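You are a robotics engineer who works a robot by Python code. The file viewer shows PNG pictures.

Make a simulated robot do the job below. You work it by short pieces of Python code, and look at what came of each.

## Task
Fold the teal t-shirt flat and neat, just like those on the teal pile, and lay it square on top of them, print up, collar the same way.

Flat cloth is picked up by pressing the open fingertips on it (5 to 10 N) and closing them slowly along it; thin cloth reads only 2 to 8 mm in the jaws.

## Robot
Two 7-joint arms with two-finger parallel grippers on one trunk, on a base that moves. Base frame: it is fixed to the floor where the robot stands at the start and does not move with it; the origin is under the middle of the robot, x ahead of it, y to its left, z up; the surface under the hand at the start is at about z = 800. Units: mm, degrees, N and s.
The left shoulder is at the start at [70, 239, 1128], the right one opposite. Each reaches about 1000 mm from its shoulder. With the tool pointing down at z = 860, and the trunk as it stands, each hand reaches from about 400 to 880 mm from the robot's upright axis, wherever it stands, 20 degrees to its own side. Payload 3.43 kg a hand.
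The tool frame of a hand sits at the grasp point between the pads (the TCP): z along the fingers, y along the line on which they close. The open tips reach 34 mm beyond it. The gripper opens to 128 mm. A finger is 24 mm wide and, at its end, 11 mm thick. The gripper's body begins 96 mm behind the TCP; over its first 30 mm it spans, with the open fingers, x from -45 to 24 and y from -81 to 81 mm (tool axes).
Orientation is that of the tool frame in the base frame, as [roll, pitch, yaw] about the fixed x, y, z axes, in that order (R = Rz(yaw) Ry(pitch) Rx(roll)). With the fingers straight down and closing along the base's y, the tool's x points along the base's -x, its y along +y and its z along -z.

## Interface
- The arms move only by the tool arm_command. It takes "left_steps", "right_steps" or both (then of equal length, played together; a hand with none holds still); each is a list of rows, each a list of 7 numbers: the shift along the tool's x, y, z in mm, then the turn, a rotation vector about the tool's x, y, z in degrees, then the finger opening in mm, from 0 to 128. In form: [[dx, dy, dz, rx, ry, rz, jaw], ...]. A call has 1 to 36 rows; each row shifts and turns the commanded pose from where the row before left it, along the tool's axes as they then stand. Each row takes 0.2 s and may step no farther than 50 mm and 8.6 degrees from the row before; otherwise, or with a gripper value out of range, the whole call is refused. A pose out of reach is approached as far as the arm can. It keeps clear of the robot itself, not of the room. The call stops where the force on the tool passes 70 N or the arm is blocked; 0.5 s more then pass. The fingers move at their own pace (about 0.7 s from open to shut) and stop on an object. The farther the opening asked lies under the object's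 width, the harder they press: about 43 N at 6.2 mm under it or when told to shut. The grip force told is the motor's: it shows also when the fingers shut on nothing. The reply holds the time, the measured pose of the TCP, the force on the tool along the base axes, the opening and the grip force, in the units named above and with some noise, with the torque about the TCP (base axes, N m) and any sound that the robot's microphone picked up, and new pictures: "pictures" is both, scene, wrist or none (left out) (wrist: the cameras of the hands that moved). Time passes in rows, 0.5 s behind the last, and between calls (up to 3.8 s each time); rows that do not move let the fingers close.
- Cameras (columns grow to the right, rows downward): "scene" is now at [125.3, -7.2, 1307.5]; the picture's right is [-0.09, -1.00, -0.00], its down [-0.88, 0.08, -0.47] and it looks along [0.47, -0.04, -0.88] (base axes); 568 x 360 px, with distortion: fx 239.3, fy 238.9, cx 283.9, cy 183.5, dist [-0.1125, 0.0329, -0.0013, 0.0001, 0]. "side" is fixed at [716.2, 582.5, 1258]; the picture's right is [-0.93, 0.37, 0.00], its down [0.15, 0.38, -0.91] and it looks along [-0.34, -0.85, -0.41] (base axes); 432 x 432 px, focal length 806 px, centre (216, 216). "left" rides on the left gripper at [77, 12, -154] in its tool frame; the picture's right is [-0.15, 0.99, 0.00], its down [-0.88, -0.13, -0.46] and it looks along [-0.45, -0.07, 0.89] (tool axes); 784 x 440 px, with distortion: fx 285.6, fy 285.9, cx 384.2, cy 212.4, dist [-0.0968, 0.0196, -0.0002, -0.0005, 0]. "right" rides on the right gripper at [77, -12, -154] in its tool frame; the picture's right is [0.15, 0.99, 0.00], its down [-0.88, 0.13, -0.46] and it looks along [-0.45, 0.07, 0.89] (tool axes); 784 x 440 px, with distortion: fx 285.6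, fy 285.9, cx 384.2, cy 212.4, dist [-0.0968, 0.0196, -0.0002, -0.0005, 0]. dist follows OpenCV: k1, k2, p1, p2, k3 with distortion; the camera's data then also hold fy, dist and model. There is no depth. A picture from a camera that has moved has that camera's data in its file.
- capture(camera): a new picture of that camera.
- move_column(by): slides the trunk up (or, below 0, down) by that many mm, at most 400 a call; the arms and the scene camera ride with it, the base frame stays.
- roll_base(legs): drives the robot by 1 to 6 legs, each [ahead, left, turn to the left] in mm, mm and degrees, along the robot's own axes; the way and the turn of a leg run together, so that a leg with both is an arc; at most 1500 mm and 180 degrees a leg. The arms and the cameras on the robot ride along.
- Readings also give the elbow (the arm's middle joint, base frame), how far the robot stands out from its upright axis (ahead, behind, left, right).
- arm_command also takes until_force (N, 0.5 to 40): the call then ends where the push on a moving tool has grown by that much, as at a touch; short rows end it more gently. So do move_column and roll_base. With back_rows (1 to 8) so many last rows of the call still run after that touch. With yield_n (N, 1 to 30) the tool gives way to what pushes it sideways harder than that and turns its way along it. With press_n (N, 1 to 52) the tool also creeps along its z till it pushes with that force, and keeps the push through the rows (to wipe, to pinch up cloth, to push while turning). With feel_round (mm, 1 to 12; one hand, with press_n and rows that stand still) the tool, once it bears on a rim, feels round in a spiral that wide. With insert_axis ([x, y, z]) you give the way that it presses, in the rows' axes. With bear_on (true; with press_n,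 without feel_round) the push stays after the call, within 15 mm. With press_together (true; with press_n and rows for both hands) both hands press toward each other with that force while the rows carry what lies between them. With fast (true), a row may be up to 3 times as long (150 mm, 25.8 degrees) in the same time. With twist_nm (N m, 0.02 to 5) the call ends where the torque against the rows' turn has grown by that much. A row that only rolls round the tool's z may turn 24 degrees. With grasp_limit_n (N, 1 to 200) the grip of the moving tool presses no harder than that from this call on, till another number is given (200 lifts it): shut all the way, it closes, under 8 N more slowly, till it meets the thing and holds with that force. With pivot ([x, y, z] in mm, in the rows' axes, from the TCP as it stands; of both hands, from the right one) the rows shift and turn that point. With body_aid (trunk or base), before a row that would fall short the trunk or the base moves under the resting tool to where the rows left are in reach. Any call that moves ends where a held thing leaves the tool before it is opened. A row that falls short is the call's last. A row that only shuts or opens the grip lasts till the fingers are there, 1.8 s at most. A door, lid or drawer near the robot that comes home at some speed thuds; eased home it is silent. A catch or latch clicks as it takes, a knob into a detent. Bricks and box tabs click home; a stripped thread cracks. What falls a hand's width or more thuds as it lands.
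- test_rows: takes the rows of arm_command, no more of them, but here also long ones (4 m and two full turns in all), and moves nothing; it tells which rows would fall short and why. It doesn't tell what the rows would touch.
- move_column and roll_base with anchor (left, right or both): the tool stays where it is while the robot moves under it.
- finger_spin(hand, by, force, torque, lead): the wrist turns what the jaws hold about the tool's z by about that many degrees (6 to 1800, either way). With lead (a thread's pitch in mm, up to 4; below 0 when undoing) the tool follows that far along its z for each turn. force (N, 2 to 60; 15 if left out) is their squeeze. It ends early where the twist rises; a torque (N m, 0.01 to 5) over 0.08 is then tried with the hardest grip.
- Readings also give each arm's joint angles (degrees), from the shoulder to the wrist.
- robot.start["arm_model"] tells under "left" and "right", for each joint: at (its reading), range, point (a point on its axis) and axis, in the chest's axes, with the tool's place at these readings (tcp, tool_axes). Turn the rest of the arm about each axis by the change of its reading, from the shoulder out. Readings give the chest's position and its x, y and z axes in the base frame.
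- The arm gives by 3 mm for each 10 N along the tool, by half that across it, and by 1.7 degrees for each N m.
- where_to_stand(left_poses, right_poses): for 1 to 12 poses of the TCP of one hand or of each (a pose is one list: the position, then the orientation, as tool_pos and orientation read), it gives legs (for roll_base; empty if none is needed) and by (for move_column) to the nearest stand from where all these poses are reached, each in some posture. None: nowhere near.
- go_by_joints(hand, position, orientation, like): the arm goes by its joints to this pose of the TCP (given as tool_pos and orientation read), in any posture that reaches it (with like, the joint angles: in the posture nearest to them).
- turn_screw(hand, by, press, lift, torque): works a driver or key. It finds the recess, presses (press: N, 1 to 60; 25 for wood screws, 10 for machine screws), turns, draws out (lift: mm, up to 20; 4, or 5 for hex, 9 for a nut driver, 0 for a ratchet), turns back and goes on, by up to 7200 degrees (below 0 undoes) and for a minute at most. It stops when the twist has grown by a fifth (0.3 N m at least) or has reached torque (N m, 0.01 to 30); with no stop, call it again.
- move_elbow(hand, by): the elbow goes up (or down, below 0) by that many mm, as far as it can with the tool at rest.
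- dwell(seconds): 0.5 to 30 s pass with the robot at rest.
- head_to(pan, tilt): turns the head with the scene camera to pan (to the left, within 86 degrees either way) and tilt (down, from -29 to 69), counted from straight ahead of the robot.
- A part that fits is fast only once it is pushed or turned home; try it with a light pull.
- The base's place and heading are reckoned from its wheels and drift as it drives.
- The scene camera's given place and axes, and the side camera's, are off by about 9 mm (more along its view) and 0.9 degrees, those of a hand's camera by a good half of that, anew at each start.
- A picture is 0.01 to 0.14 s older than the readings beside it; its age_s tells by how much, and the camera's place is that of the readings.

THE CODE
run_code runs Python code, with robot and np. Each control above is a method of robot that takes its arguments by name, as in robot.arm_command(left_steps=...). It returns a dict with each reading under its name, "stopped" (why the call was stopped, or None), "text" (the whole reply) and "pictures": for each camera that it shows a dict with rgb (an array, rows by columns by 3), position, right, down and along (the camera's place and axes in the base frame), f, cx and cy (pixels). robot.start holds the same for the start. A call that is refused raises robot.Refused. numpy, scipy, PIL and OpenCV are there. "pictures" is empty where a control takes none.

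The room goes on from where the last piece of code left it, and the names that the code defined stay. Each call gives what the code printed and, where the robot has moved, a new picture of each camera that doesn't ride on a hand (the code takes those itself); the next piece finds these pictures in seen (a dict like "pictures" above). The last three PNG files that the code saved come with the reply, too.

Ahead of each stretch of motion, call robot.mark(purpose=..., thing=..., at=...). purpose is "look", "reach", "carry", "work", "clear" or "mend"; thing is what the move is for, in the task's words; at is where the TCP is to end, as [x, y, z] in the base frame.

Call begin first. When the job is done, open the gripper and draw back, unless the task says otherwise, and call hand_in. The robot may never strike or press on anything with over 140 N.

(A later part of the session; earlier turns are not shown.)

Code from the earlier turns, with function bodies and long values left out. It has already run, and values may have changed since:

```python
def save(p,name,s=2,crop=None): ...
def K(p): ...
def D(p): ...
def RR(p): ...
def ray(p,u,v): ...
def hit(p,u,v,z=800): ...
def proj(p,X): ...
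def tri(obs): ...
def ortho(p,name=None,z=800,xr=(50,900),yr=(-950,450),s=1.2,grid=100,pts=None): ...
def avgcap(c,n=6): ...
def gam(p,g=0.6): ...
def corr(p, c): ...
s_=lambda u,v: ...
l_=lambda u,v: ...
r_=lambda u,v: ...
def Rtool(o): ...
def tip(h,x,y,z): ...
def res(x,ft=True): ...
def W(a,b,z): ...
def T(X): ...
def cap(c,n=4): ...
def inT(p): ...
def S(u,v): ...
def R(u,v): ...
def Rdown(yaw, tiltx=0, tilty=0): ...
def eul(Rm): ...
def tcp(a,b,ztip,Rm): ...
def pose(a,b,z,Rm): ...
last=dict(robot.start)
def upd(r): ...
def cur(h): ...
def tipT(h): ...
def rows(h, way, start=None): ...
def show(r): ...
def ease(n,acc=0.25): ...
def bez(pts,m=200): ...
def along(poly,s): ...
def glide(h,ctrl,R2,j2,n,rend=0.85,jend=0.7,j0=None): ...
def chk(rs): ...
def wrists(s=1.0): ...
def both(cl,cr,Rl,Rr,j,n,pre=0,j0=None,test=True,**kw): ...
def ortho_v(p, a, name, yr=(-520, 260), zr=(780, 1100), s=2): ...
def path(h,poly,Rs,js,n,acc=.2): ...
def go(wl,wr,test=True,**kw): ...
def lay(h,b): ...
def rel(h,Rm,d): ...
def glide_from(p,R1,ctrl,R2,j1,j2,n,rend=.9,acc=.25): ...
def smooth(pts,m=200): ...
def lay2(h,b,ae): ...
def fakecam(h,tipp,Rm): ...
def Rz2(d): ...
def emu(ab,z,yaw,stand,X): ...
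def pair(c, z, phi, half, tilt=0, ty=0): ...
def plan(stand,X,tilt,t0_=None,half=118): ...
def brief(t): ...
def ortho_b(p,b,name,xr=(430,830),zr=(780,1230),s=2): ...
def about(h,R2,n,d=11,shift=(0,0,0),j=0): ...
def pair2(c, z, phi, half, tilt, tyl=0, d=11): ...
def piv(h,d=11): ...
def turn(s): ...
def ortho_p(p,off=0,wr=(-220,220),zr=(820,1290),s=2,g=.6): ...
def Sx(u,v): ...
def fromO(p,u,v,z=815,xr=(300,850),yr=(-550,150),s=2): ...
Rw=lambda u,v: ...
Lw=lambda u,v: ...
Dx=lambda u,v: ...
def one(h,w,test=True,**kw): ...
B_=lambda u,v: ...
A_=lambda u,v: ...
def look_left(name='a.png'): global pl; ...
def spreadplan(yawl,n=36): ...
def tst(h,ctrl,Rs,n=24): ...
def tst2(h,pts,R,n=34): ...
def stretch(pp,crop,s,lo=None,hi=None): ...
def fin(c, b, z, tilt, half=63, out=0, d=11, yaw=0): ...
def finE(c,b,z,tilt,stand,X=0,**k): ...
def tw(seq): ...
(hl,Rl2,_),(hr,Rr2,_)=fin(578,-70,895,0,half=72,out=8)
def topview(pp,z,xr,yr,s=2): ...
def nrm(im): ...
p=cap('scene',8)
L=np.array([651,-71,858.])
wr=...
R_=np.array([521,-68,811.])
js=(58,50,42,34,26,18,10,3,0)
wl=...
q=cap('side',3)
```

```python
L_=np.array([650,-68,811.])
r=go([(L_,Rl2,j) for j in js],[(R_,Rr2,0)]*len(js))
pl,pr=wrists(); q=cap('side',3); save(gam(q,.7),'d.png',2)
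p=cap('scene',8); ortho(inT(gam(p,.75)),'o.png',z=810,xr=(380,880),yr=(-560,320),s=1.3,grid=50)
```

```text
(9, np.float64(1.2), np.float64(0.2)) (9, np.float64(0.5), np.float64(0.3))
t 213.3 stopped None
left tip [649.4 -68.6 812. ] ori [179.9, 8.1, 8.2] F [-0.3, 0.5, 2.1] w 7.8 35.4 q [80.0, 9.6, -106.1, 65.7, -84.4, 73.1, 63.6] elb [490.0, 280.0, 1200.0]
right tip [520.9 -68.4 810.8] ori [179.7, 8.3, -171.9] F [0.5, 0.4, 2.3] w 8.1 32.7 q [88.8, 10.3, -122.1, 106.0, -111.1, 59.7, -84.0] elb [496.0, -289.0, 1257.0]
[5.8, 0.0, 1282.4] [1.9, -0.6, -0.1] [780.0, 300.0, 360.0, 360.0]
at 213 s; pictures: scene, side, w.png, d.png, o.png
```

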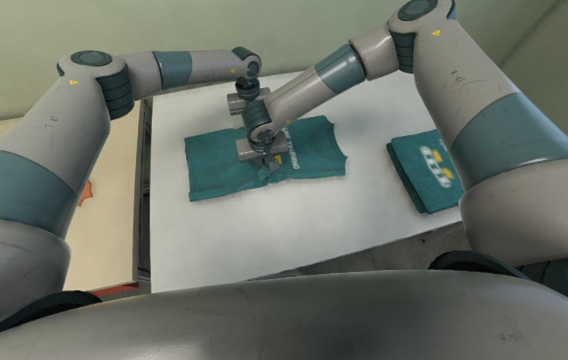

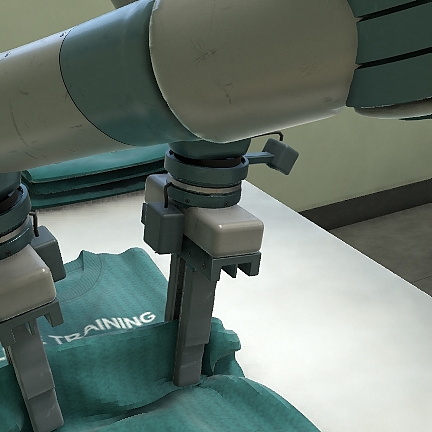

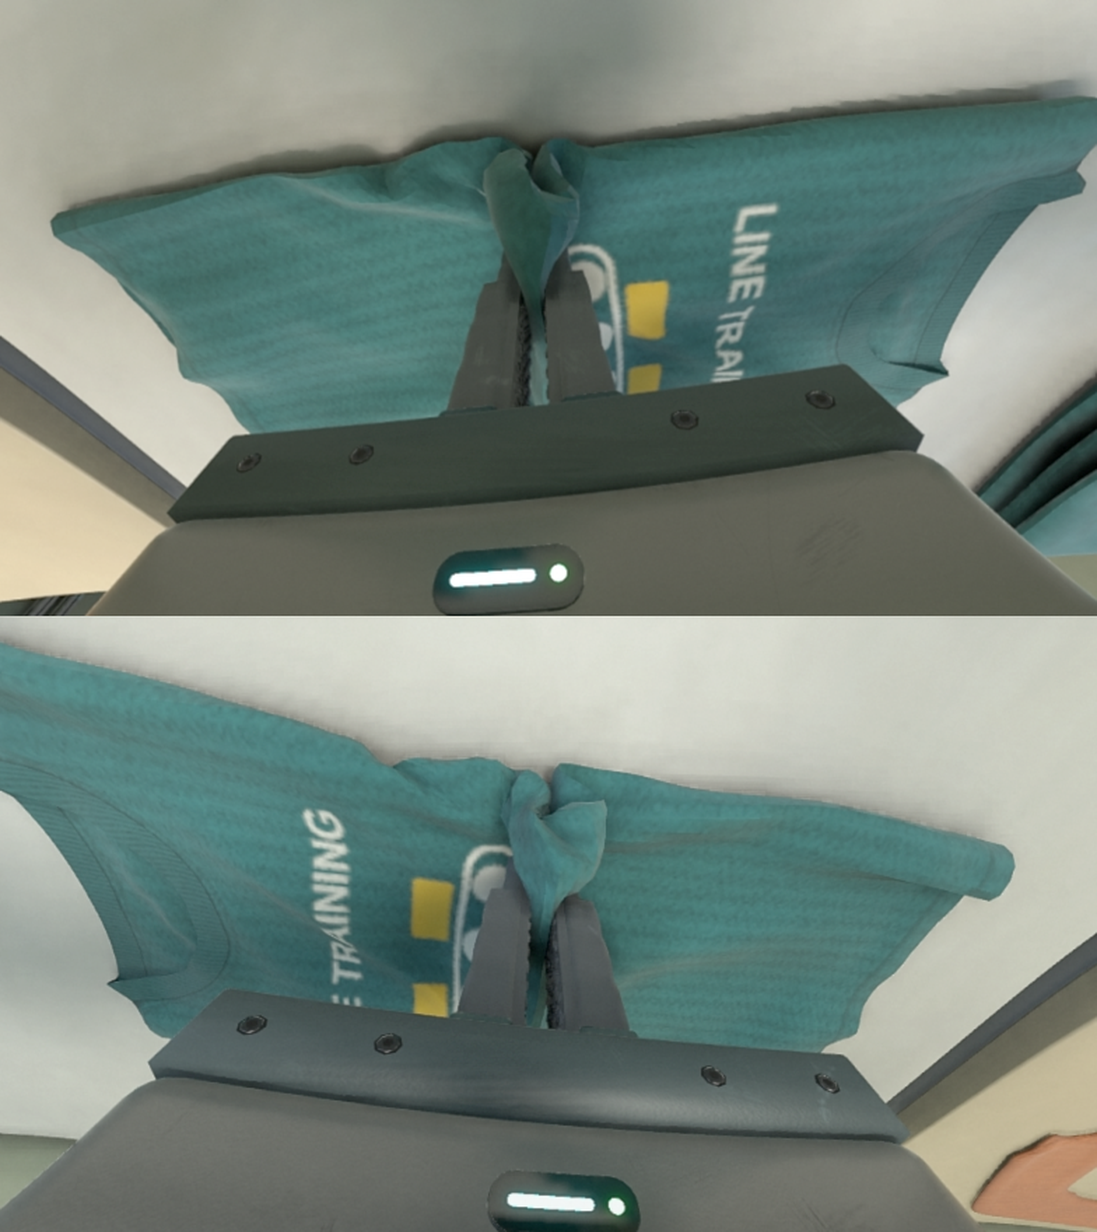

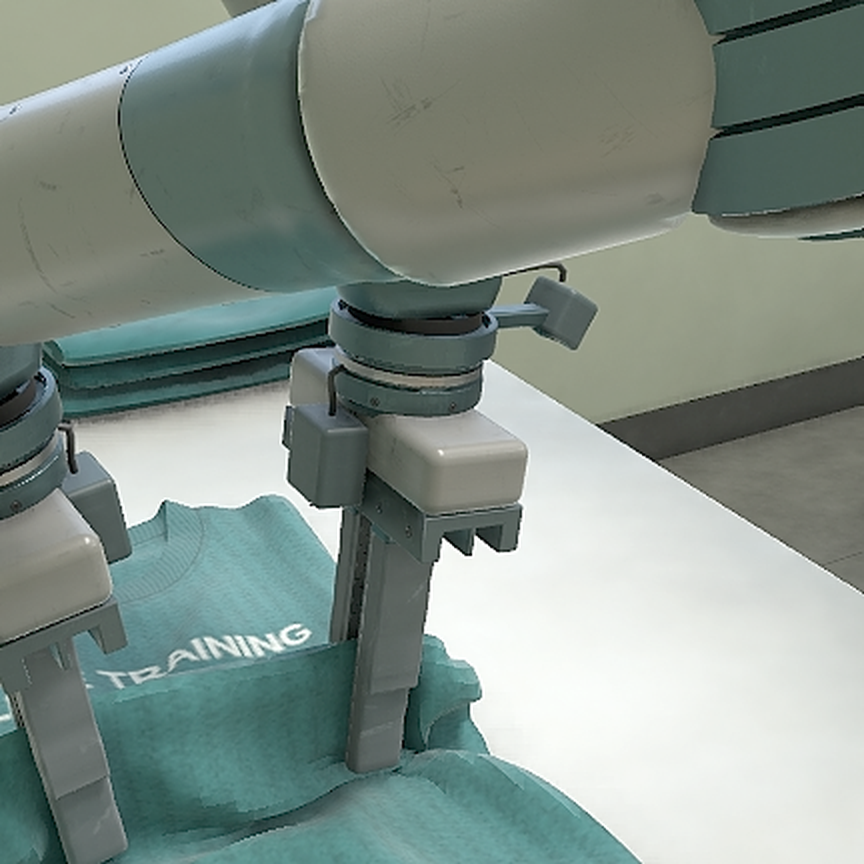

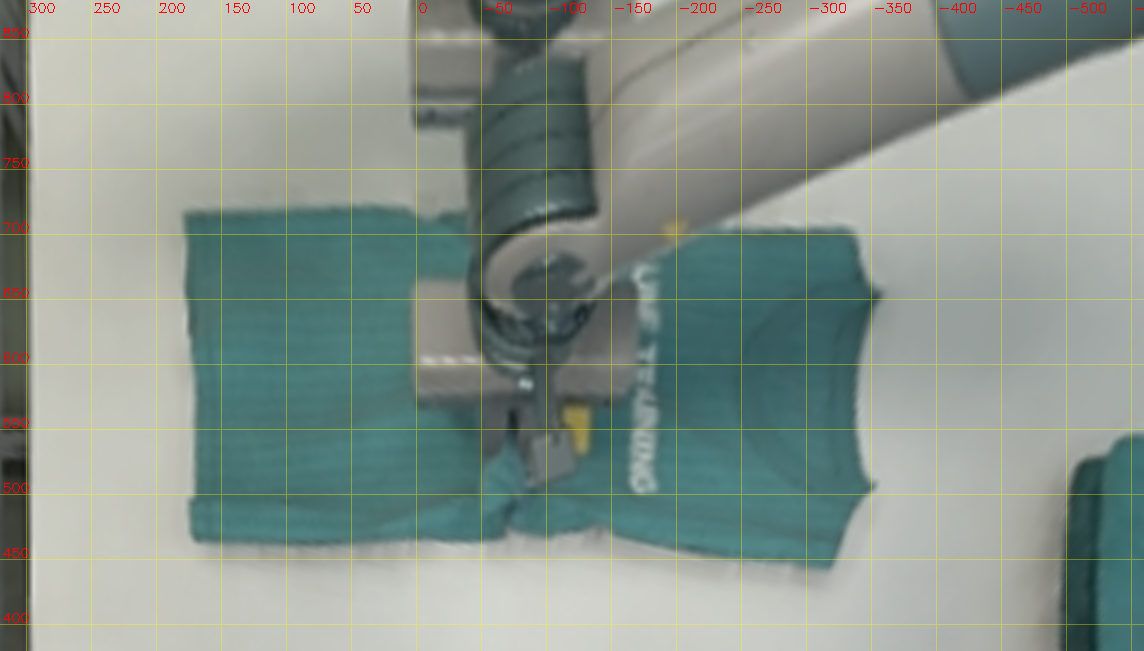

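```python
def tw2(seq):
    wl=[s[0] for s in seq]; wr=[s[1] for s in seq]
    return robot.test_rows(left_steps=rows('left',wl),right_steps=rows('right',wr))['text']
K=dict(half=65,out=8,d=0)
def layseq(stand,t0,t1,X=0):
    s=[fin(585,-68,1000,0,**K),fin(585,-68,1130,0,**K)]
    for b_,z_,t_ in [(-880,1175,t0),(-860,1130,t0),(-780,1070,t0+(t1-t0)*.3),(-680,980,t0+(t1-t0)*.7),(-565,876,t1),(-480,935,t1),(-440,1000,t1)]:
        s.append(finE(384,b_,z_,t_,stand,X,**K))
    return s
for stand in [(-70,-520,-10),(-110,-480,-15),(-110,-400,-25),(-110,-320,-35),(-130,-400,-20),(-100,-270,-40),(-150,-450,-10)]:
    for t0,t1 in ((30,60),(30,45)):
        t=tw2(layseq(stand,t0,t1)); print(stand,t0,t1,[x[:150] for x in t.split('\n')] if 'short' in t else 'ok')
```

```text
(-70, -520, -10) 30 60 ['right hand would fall short: row 7, 8, 9 (row 7: joint 2, 6 at its end (1 is at the shoulder); short by 39.0 mm and 2.0 degrees; no clear posture reac']
(-70, -520, -10) 30 45 ['right hand would fall short: row 8, 9 (row 8: joint 2, 6 at its end (1 is at the shoulder); short by 47.0 mm and 0.0 degrees; no clear posture reaches']
(-110, -480, -15) 30 60 ['right hand would fall short: row 7, 8, 9 (row 7: joint 2, 6 at its end (1 is at the shoulder); short by 30.0 mm and 2.0 degrees; no clear posture reac']
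(-110, -480, -15) 30 45 ['right hand would fall short: row 8, 9 (row 8: joint 2, 6 at its end (1 is at the shoulder); short by 35.0 mm and 0.0 degrees; no clear posture reaches']
(-110, -400, -25) 30 60 ['right hand would fall short: row 7, 8, 9 (row 7: joint 2, 6 at its end (1 is at the shoulder); short by 20.0 mm and 1.0 degrees; no clear posture reac']
(-110, -400, -25) 30 45 ['right hand would fall short: row 8, 9 (row 8: joint 2, 6 at its end (1 is at the shoulder); short by 21.0 mm and 0.0 degrees; no clear posture reaches']
(-110, -320, -35) 30 60 ['right hand would fall short: row 8, 9 (row 8: joint 2, 6 at its end (1 is at the shoulder); short by 106.0 mm and 1.0 degrees; no clear posture reache']
(-110, -320, -35) 30 45 ['right hand would fall short: row 9 (row 9: joint 2, 6 at its end (1 is at the shoulder); short by 78.0 mm and 0.0 degrees; no clear posture reaches th']
(-130, -400, -20) 30 60 ['right hand would fall short: row 8, 9 (row 8: joint 2, 6 at its end (1 is at the shoulder); short by 85.0 mm and 0.0 degrees; no clear posture reaches']
(-130, -400, -20) 30 45 ['right hand would fall short: row 9 (row 9: joint 2, 6 at its end (1 is at the shoulder); short by 39.0 mm and 0.0 degrees; no clear posture reaches th']
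(-100, -270, -40) 30 60 ['right hand would fall short: row 8, 9 (row 8: joint 2, 6 at its end (1 is at the shoulder); short by 82.0 mm and 0.0 degrees; no clear posture reaches']
(-100, -270, -40) 30 45 ['right hand would fall short: row 9 (row 9: joint 2, 6 at its end (1 is at the shoulder); short by 45.0 mm and 0.0 degrees; no clear posture reaches th']
(-150, -450, -10) 30 60 ['right hand would fall short: row 8, 9 (row 8: joint 2, 6 at its end (1 is at the shoulder); short by 54.0 mm and 0.0 degrees; no clear posture reaches']
(-150, -450, -10) 30 45 ok
at 213 s; pictures: scene, side
```

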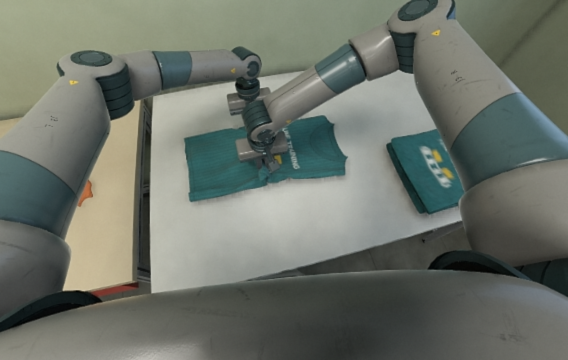

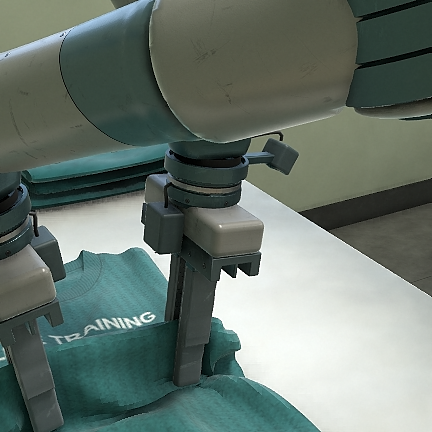

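```python
import re
def layseq(stand,t0,t1,X=0):
    s=[fin(585,-68,1000-X*.3,0,**K),fin(585,-68,1130-X,0,**K)]
    for b_,z_,t_ in [(-885,1175,t0),(-865,1125,t0),(-780,1065,t0+(t1-t0)*.3),(-680,975,t0+(t1-t0)*.7),(-565,876,t1),(-520,908,t1),(-470,950,t1-8),(-450,1010,t1-25)]:
        s.append(finE(384,b_,z_,t_,stand,X,**K))
    return s
res=[]
for X in (0,80):
  for a0 in (-120,-180,-240):
    for b0,ps in ((-330,-20),(-400,-8),(-400,-20),(-470,-8),(-470,-20),(-260,-35),(-330,-35)):
        t=tw2(layseq((a0,b0,ps),40,55,X))
        s='ok' if 'short' not in t else ' | '.join(re.findall(r'(left|right) hand would fall short: row ([\d, ]+)',t)[i][0][0]+':'+re.findall(r'(left|right) hand would fall short: row ([\d, ]+)',t)[i][1]+' '+re.findall(r'short by ([\d.]+) mm',t)[i] for i in range(len(re.findall(r'hand would fall short',t))))
        print(X,a0,b0,ps,s)
```

```text
0 -120 -330 -20 ok
0 -120 -400 -8 ok
0 -120 -400 -20 r:9  24.0
0 -120 -470 -8 ok
0 -120 -470 -20 r:7, 8, 9, 10  28.0
0 -120 -260 -35 ok
0 -120 -330 -35 r:8, 9  36.0
0 -180 -330 -20 l:3, 4  52.0
0 -180 -400 -8 l:3, 4  62.0
0 -180 -400 -20 r:9  24.0
0 -180 -470 -8 ok
0 -180 -470 -20 r:7, 8, 9, 10  27.0
0 -180 -260 -35 l:3  25.0
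0 -180 -330 -35 r:8, 9, 10  42.0
0 -240 -330 -20 l:3, 4, 5  127.0
0 -240 -400 -8 l:3, 4, 5  139.0
0 -240 -400 -20 l:3, 4  31.0 | r:8, 9  8.0
0 -240 -470 -8 l:3, 4  49.0
0 -240 -470 -20 r:7, 8, 9, 10  35.0
0 -240 -260 -35 l:3, 4, 5  95.0
0 -240 -330 -35 r:7, 8, 9, 10  23.0
80 -120 -330 -20 ok
80 -120 -400 -8 ok
80 -120 -400 -20 r:8, 9  9.0
80 -120 -470 -8 ok
80 -120 -470 -20 r:7, 8, 9, 10  47.0
80 -120 -260 -35 ok
80 -120 -330 -35 r:8, 9  37.0
80 -180 -330 -20 l:3, 4  35.0
80 -180 -400 -8 l:3, 4  46.0
80 -180 -400 -20 r:8, 9  9.0
80 -180 -470 -8 ok
80 -180 -470 -20 r:7, 8, 9, 10  49.0
80 -180 -260 -35 l:3  9.0
80 -180 -330 -35 r:7, 8, 9, 10  8.0
80 -240 -330 -20 l:3, 4, 5  110.0
80 -240 -400 -8 l:3, 4, 5  120.0
80 -240 -400 -20 l:3  16.0 | r:8, 9  46.0
80 -240 -470 -8 l:3, 4  33.0
80 -240 -470 -20 r:7, 8, 9, 10  63.0
80 -240 -260 -35 l:3, 4, 5  81.0 | r:8, 9  26.0
80 -240 -330 -35 r:7, 8, 9, 10  55.0
at 213 s; pictures: scene, side
```

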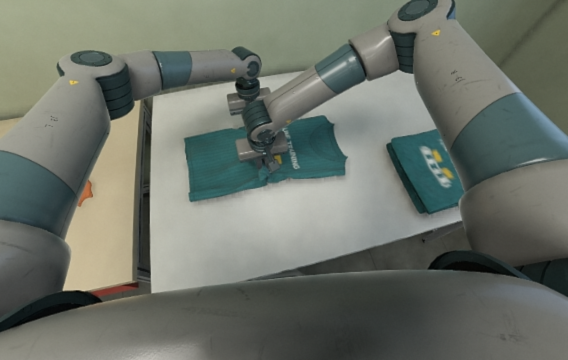

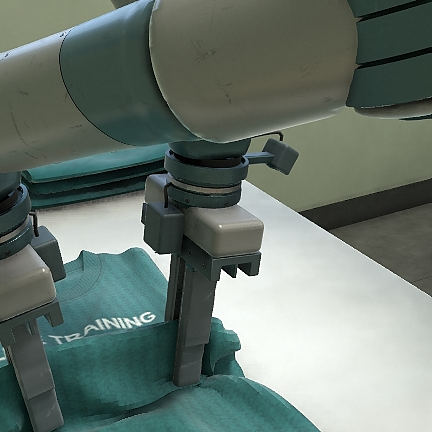

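```python
robot.mark(purpose='carry',thing='teal t-shirt',at=[float(v) for v in tcp(520,-70,1175,Rr2)])
r=both([(651,-70,1175)],[(520,-70,1175)],Rl2,Rr2,0,16,j0=0)
pl,pr=wrists(); q=cap('side',3); save(gam(q,.7),'d.png',2)
p=cap('scene',6); save(gam(p,.7),'s.png',2)
```

```text
(16, np.float64(30.2), np.float64(0.0)) (16, np.float64(30.4), np.float64(0.0))
t 217.1 stopped None
left tip [ 650.8  -71.6 1174.4] ori [-179.8, 7.9, 8.2] F [0.0, 0.0, -1.3] w 7.4 34.8 q [106.6, 11.3, -93.5, 68.9, -67.8, 98.9, 66.9] elb [479.0, 292.0, 1404.0]
right tip [ 521.2  -68.2 1174.6] ori [-179.8, 7.6, -171.8] F [-0.2, 0.5, -0.5] w 8.1 32.7 q [119.4, 16.5, -99.9, 108.6, -71.4, 79.6, -99.4] elb [439.0, -330.0, 1484.9]
[6.3, -0.1, 1283.6] [1.9, -0.6, -0.1] [780.0, 300.0, 370.0, 400.0]
at 218 s; pictures: scene, side, w.png, d.png, s.png
```

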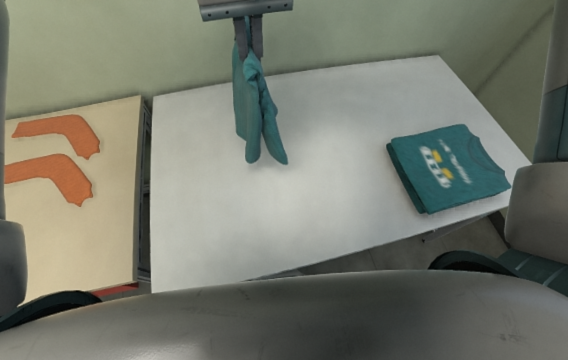

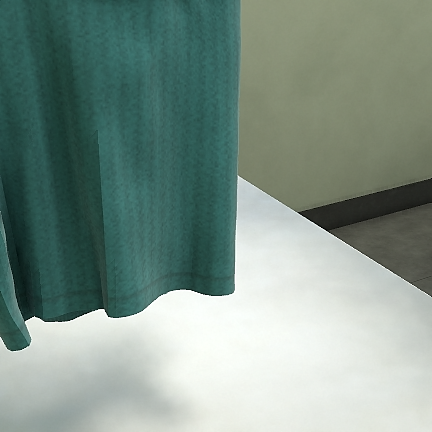

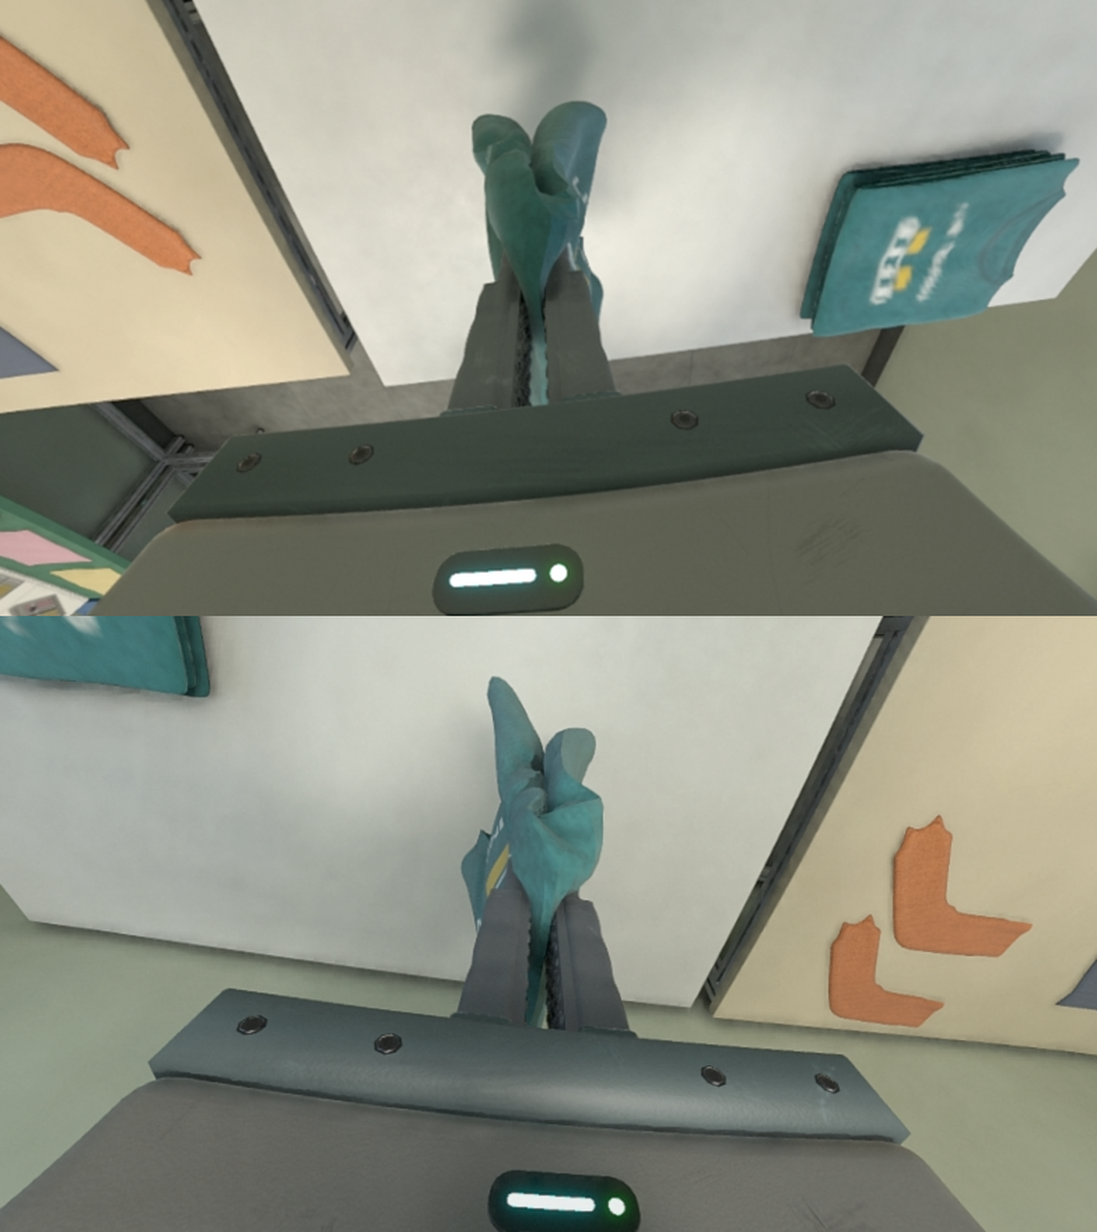

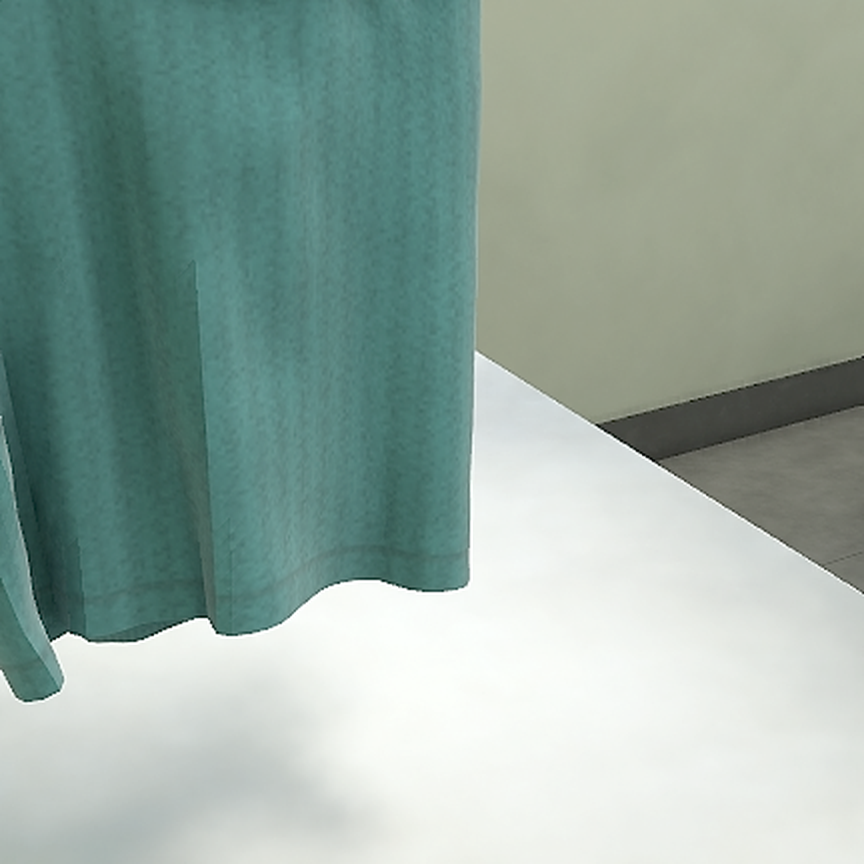

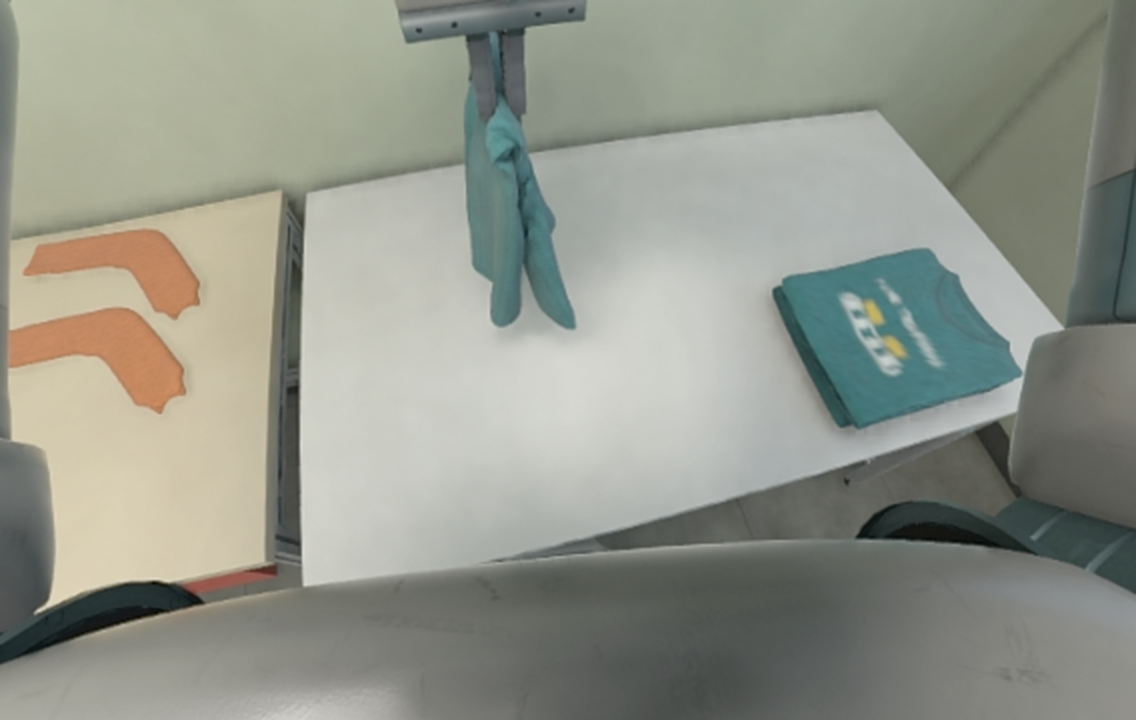

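```python
def t3(o): X,e=tri(o); return T(X),e
print('near shoulder',t3([(p,575/2,329/2),(pr,495/1.4,(678-616)/1.4)]))
print('near hem',t3([(p,503/2,326/2),(pr,580/1.4,(730-616)/1.4),(q,465/2,588/2)]))
print('far hem',t3([(q,35/2,700/2),(pl,488/1.4,116/1.4)]))
for z in (915,950,1000):
    print('far shoulder at z',z,T(hit(pl,580/1.4,102/1.4,z)))
save(gam(p,.6),'s.png',6,crop=(200,10,340,180))
save(gam(pl,.6),'z1.png',4,crop=(280,40,500,260)); save(gam(pr,.6),'z2.png',4,crop=(280,20,500,240))
```

```text
Traceback (most recent call last):
  File "code86", line 2, in <module>
    print('near shoulder',t3([(p,575/2,329/2),(pr,495/1.4,(678-616)/1.4)]))
                          ~~^^^^^^^^^^^^^^^^^^^^^^^^^^^^^^^^^^^^^^^^^^^^^^
  File "code86", line 1, in t3
    def t3(o): X,e=tri(o); return T(X),e
                   ~~~^^^
  File "code2", line 22, in tri
    d=ray(p,u,v);M=np.eye(3)-np.outer(d,d);A+=M;b+=M@p['position']
  File "code2", line 7, in ray
    n=cv2.undistortPointsIter(np.array([[[u,v]]],float),K(p),D(p),None,None,(3,100,1e-9))[0,0]
                                                        ~^^^
TypeError: 'dict' object is not callable
at 218 s; pictures: none, as the robot has not moved
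```

```python
KK=dict(half=65,out=8,d=0)
def K(p): return np.array([[p['f'],0,p['cx']],[0,p.get('fy',p['f']),p['cy']],[0,0,1.]])
print('near shoulder',t3([(p,575/2,329/2),(pr,495/1.4,(678-616)/1.4)]))
print('near hem',t3([(p,503/2,326/2),(pr,580/1.4,(730-616)/1.4),(q,465/2,588/2)]))
print('far hem',t3([(q,35/2,700/2),(pl,488/1.4,116/1.4)]))
for z in (915,950,1000):
    print('far shoulder at z',z,T(hit(pl,580/1.4,102/1.4,z)))
save(gam(p,.6),'s.png',6,crop=(200,10,340,180))
save(gam(pl,.6),'z1.png',4,crop=(280,40,500,260)); save(gam(pr,.6),'z2.png',4,crop=(280,20,500,240))
```

```text
near shoulder (array([ 453.7, -126. ,  925.4]), [2.5, 2.5])
near hem (array([490.2, -33.7, 909. ]), [1.9, 0.9, 2.6])
far hem (array([678.6, -24.4, 919.2]), [3.8, 3.8])
far shoulder at z 915 [ 681.1 -118.9  915. ]
far shoulder at z 950 [ 687. -116.  950.]
far shoulder at z 1000 [ 695.4 -111.9 1000. ]
at 218 s; pictures: s.png, z1.png, z2.png
```

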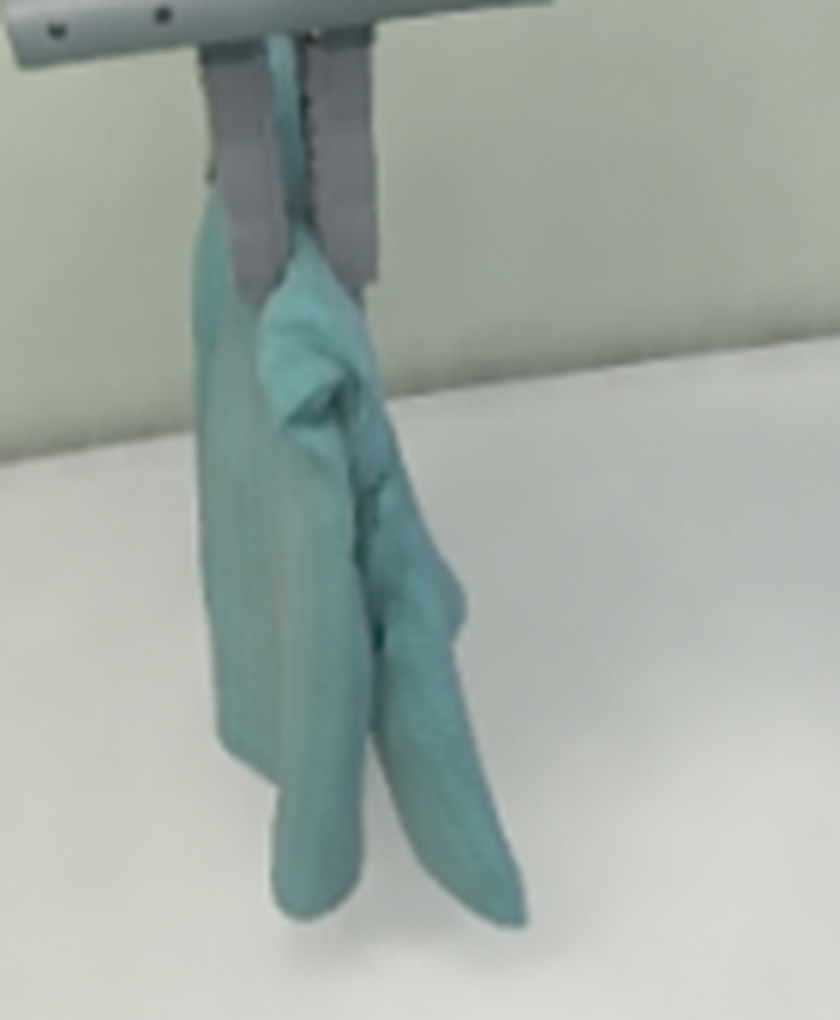

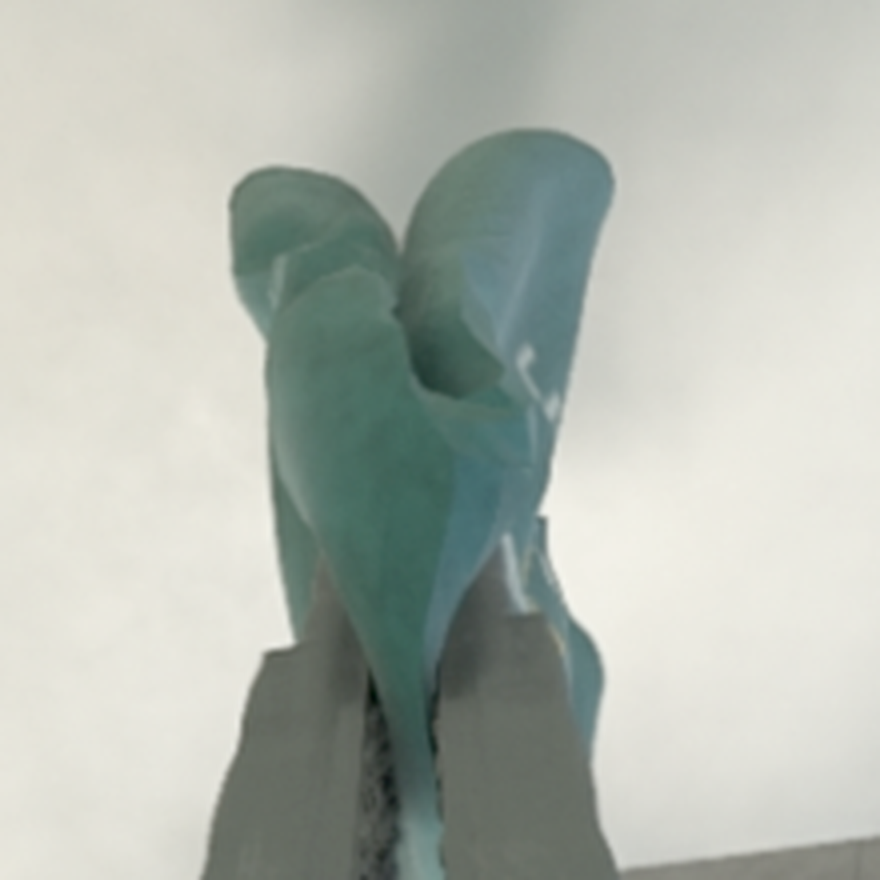

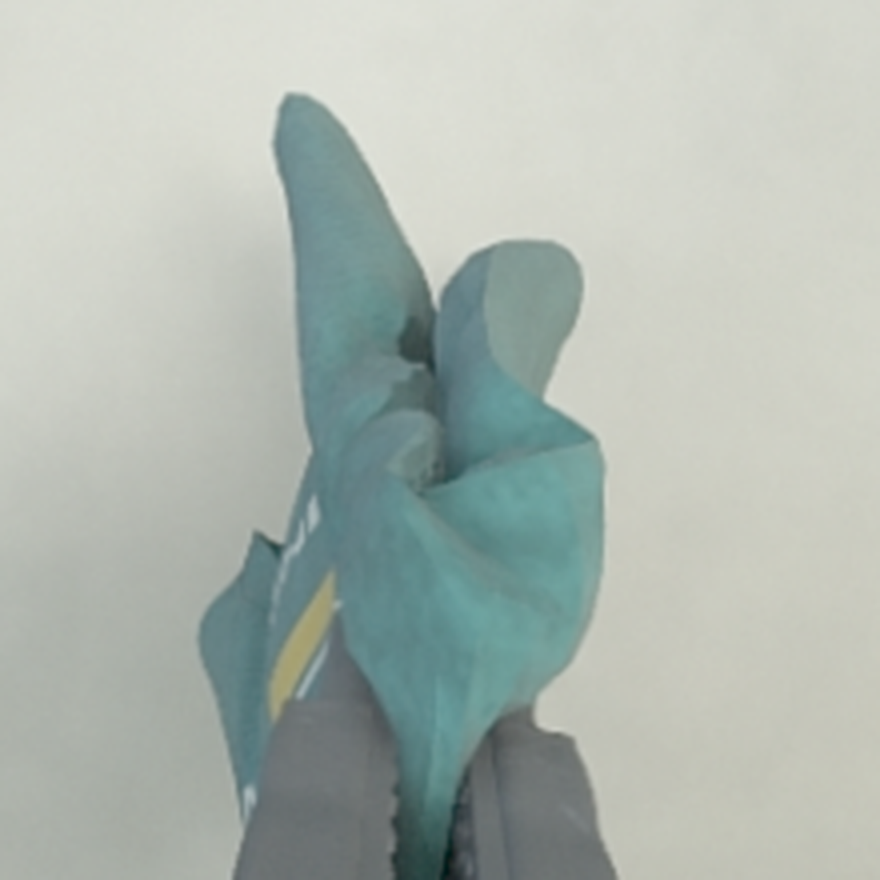

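```python
KK=dict(half=72,out=4.5,d=0)
(tl,Rl3,_),(tr,Rr3,_)=fin(585.5,-70,1190,0,**KK)
robot.mark(purpose='carry',thing='teal t-shirt',at=[float(v) for v in tcp(*tr,Rr3)])
r=both([tl],[tr],Rl3,Rr3,0,4,j0=0)
pl,pr=wrists(); q=cap('side',3); save(gam(q,.7),'d.png',2)
p=cap('scene',6); save(gam(p,.7),'s.png',2)
```

```text
(4, np.float64(5.5), np.float64(1.3)) (4, np.float64(5.6), np.float64(1.2))
t 219.2 stopped None
left tip [ 656.1  -70.  1189.8] ori [-179.8, 4.9, 8.1] F [-4.9, -0.3, -1.9] w 7.4 35.4 q [108.3, 11.8, -93.4, 70.1, -69.1, 98.3, 67.3] elb [475.0, 295.0, 1416.0]
right tip [ 514.3  -70.1 1190.1] ori [-179.9, 5.1, -171.9] F [4.4, 0.9, -0.7] w 8.1 33.1 q [119.8, 16.8, -98.5, 106.7, -67.7, 81.9, -101.3] elb [436.0, -332.0, 1488.0]
[6.1, -0.1, 1283.6] [1.9, -0.6, -0.1] [780.0, 300.0, 370.0, 400.0]
at 220 s; pictures: scene, side, w.png, d.png, s.png
```

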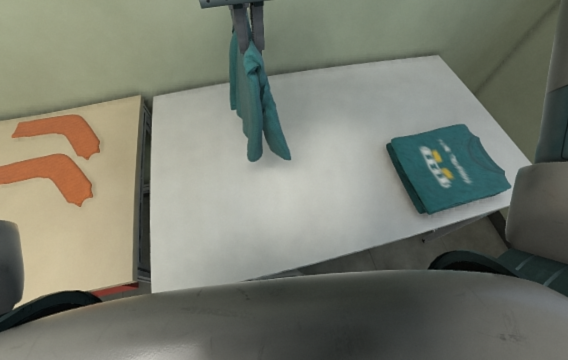

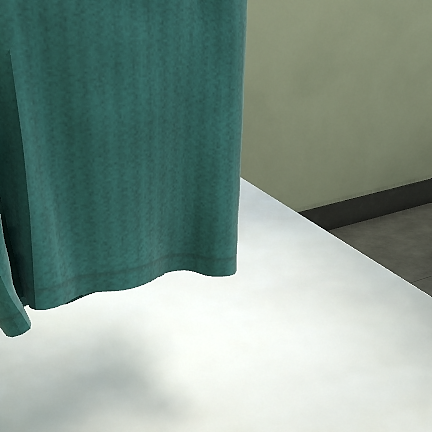

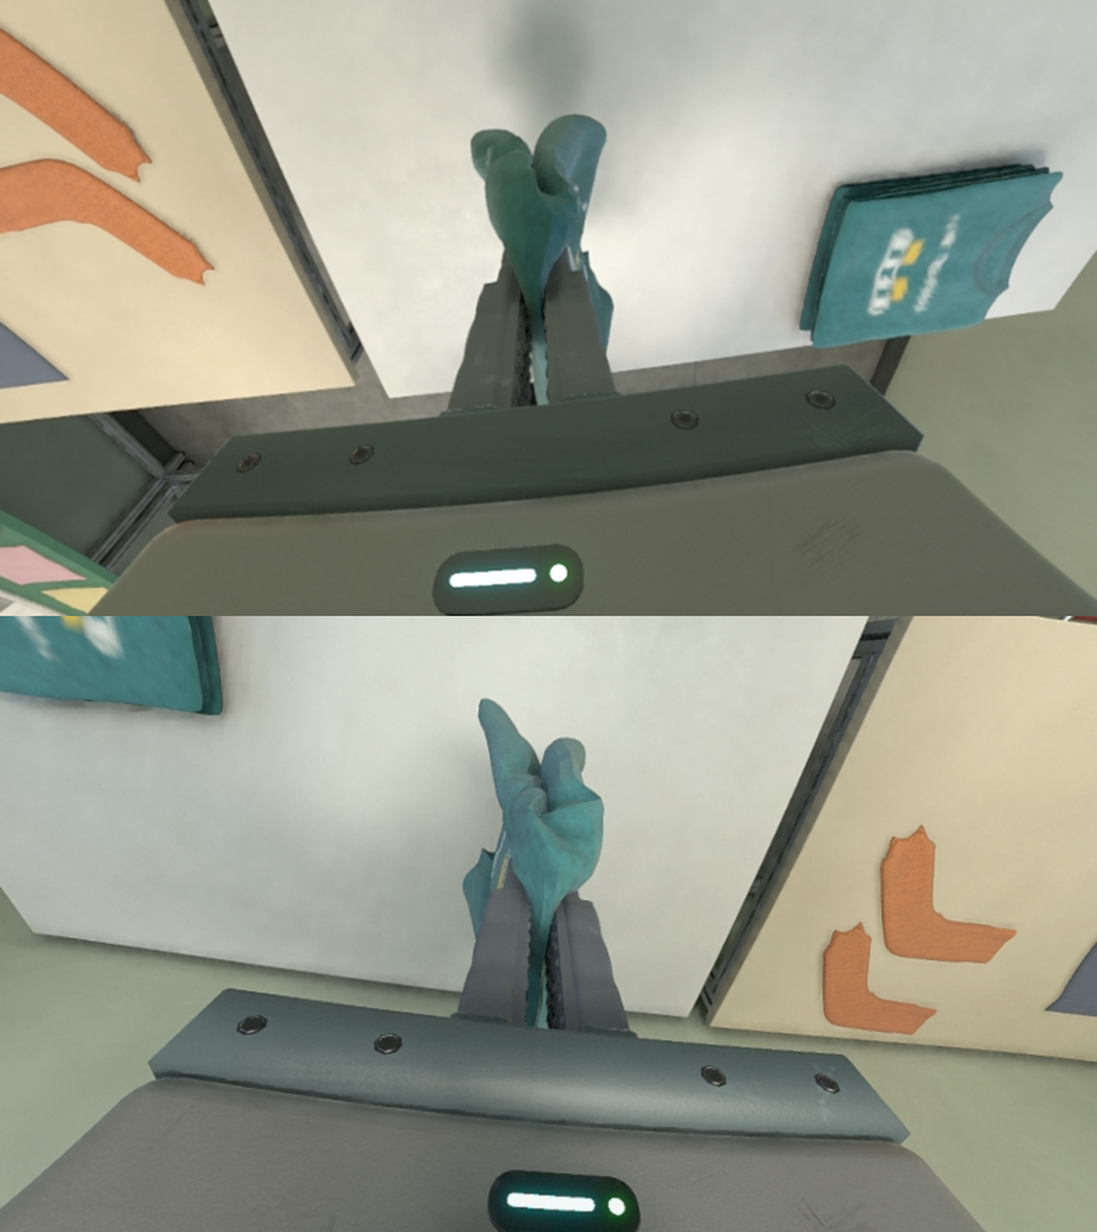

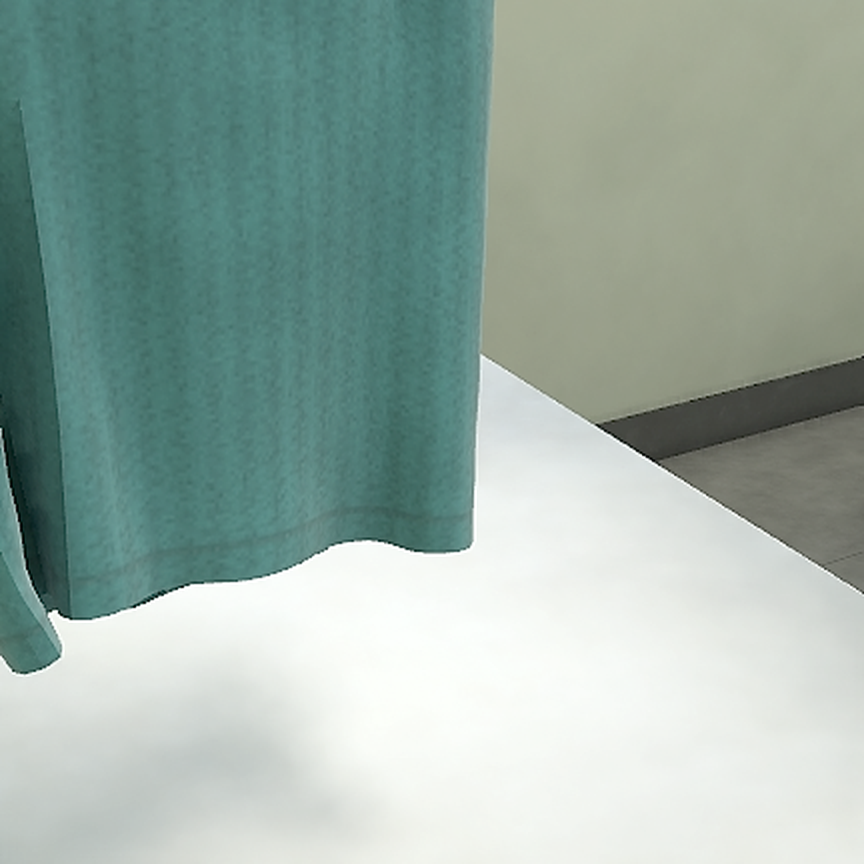

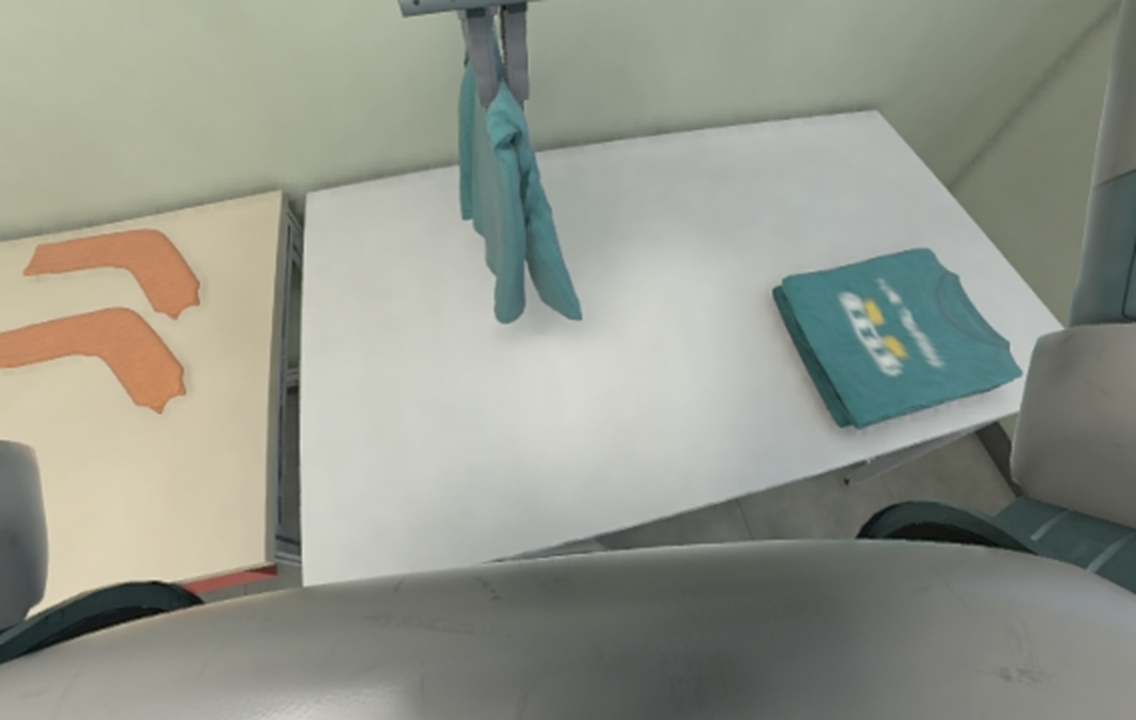

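```python
P_before=dict(scene=p,left=pl,right=pr,side=q)
d=W(-125,-435,0)[:2]-np.array(last['robot x, y, heading'][:2]); print(d)
robot.mark(purpose='carry',thing='teal t-shirt',at=[float(v) for v in np.array(last['right_tool_pos'])+np.r_[d,0]])
r=upd(robot.roll_base(legs=[[float(d[0]),float(d[1]),0]])); show(r)
pl,pr=wrists(); q=cap('side',3); save(gam(q,.7),'d.png',2)
p=cap('scene',6); save(gam(p,.7),'s.png',2)
```

```text
[ -63.7 -447.8]
t 223.0 stopped None
left tip [ 529.4 -493.6 1190.1] ori [-179.8, 4.9, 8.4] F [-4.4, -1.0, -1.8] w 7.4 35.6 q [108.2, 11.8, -93.4, 69.9, -69.1, 98.4, 67.2] elb [408.0, -143.0, 1416.0]
right tip [ 387.  -494.5 1190.3] ori [-179.9, 5.1, -171.6] F [4.6, 0.9, -0.1] w 8.1 32.7 q [119.8, 16.8, -98.5, 106.8, -67.7, 81.9, -101.3] elb [373.0, -770.0, 1489.0]
[-59.4, -441.1, 1283.6] [-67.0, -440.7, 0.2] [780.0, 300.0, 370.0, 400.0]
at 224 s; pictures: scene, side, w.png, d.png, s.png
```

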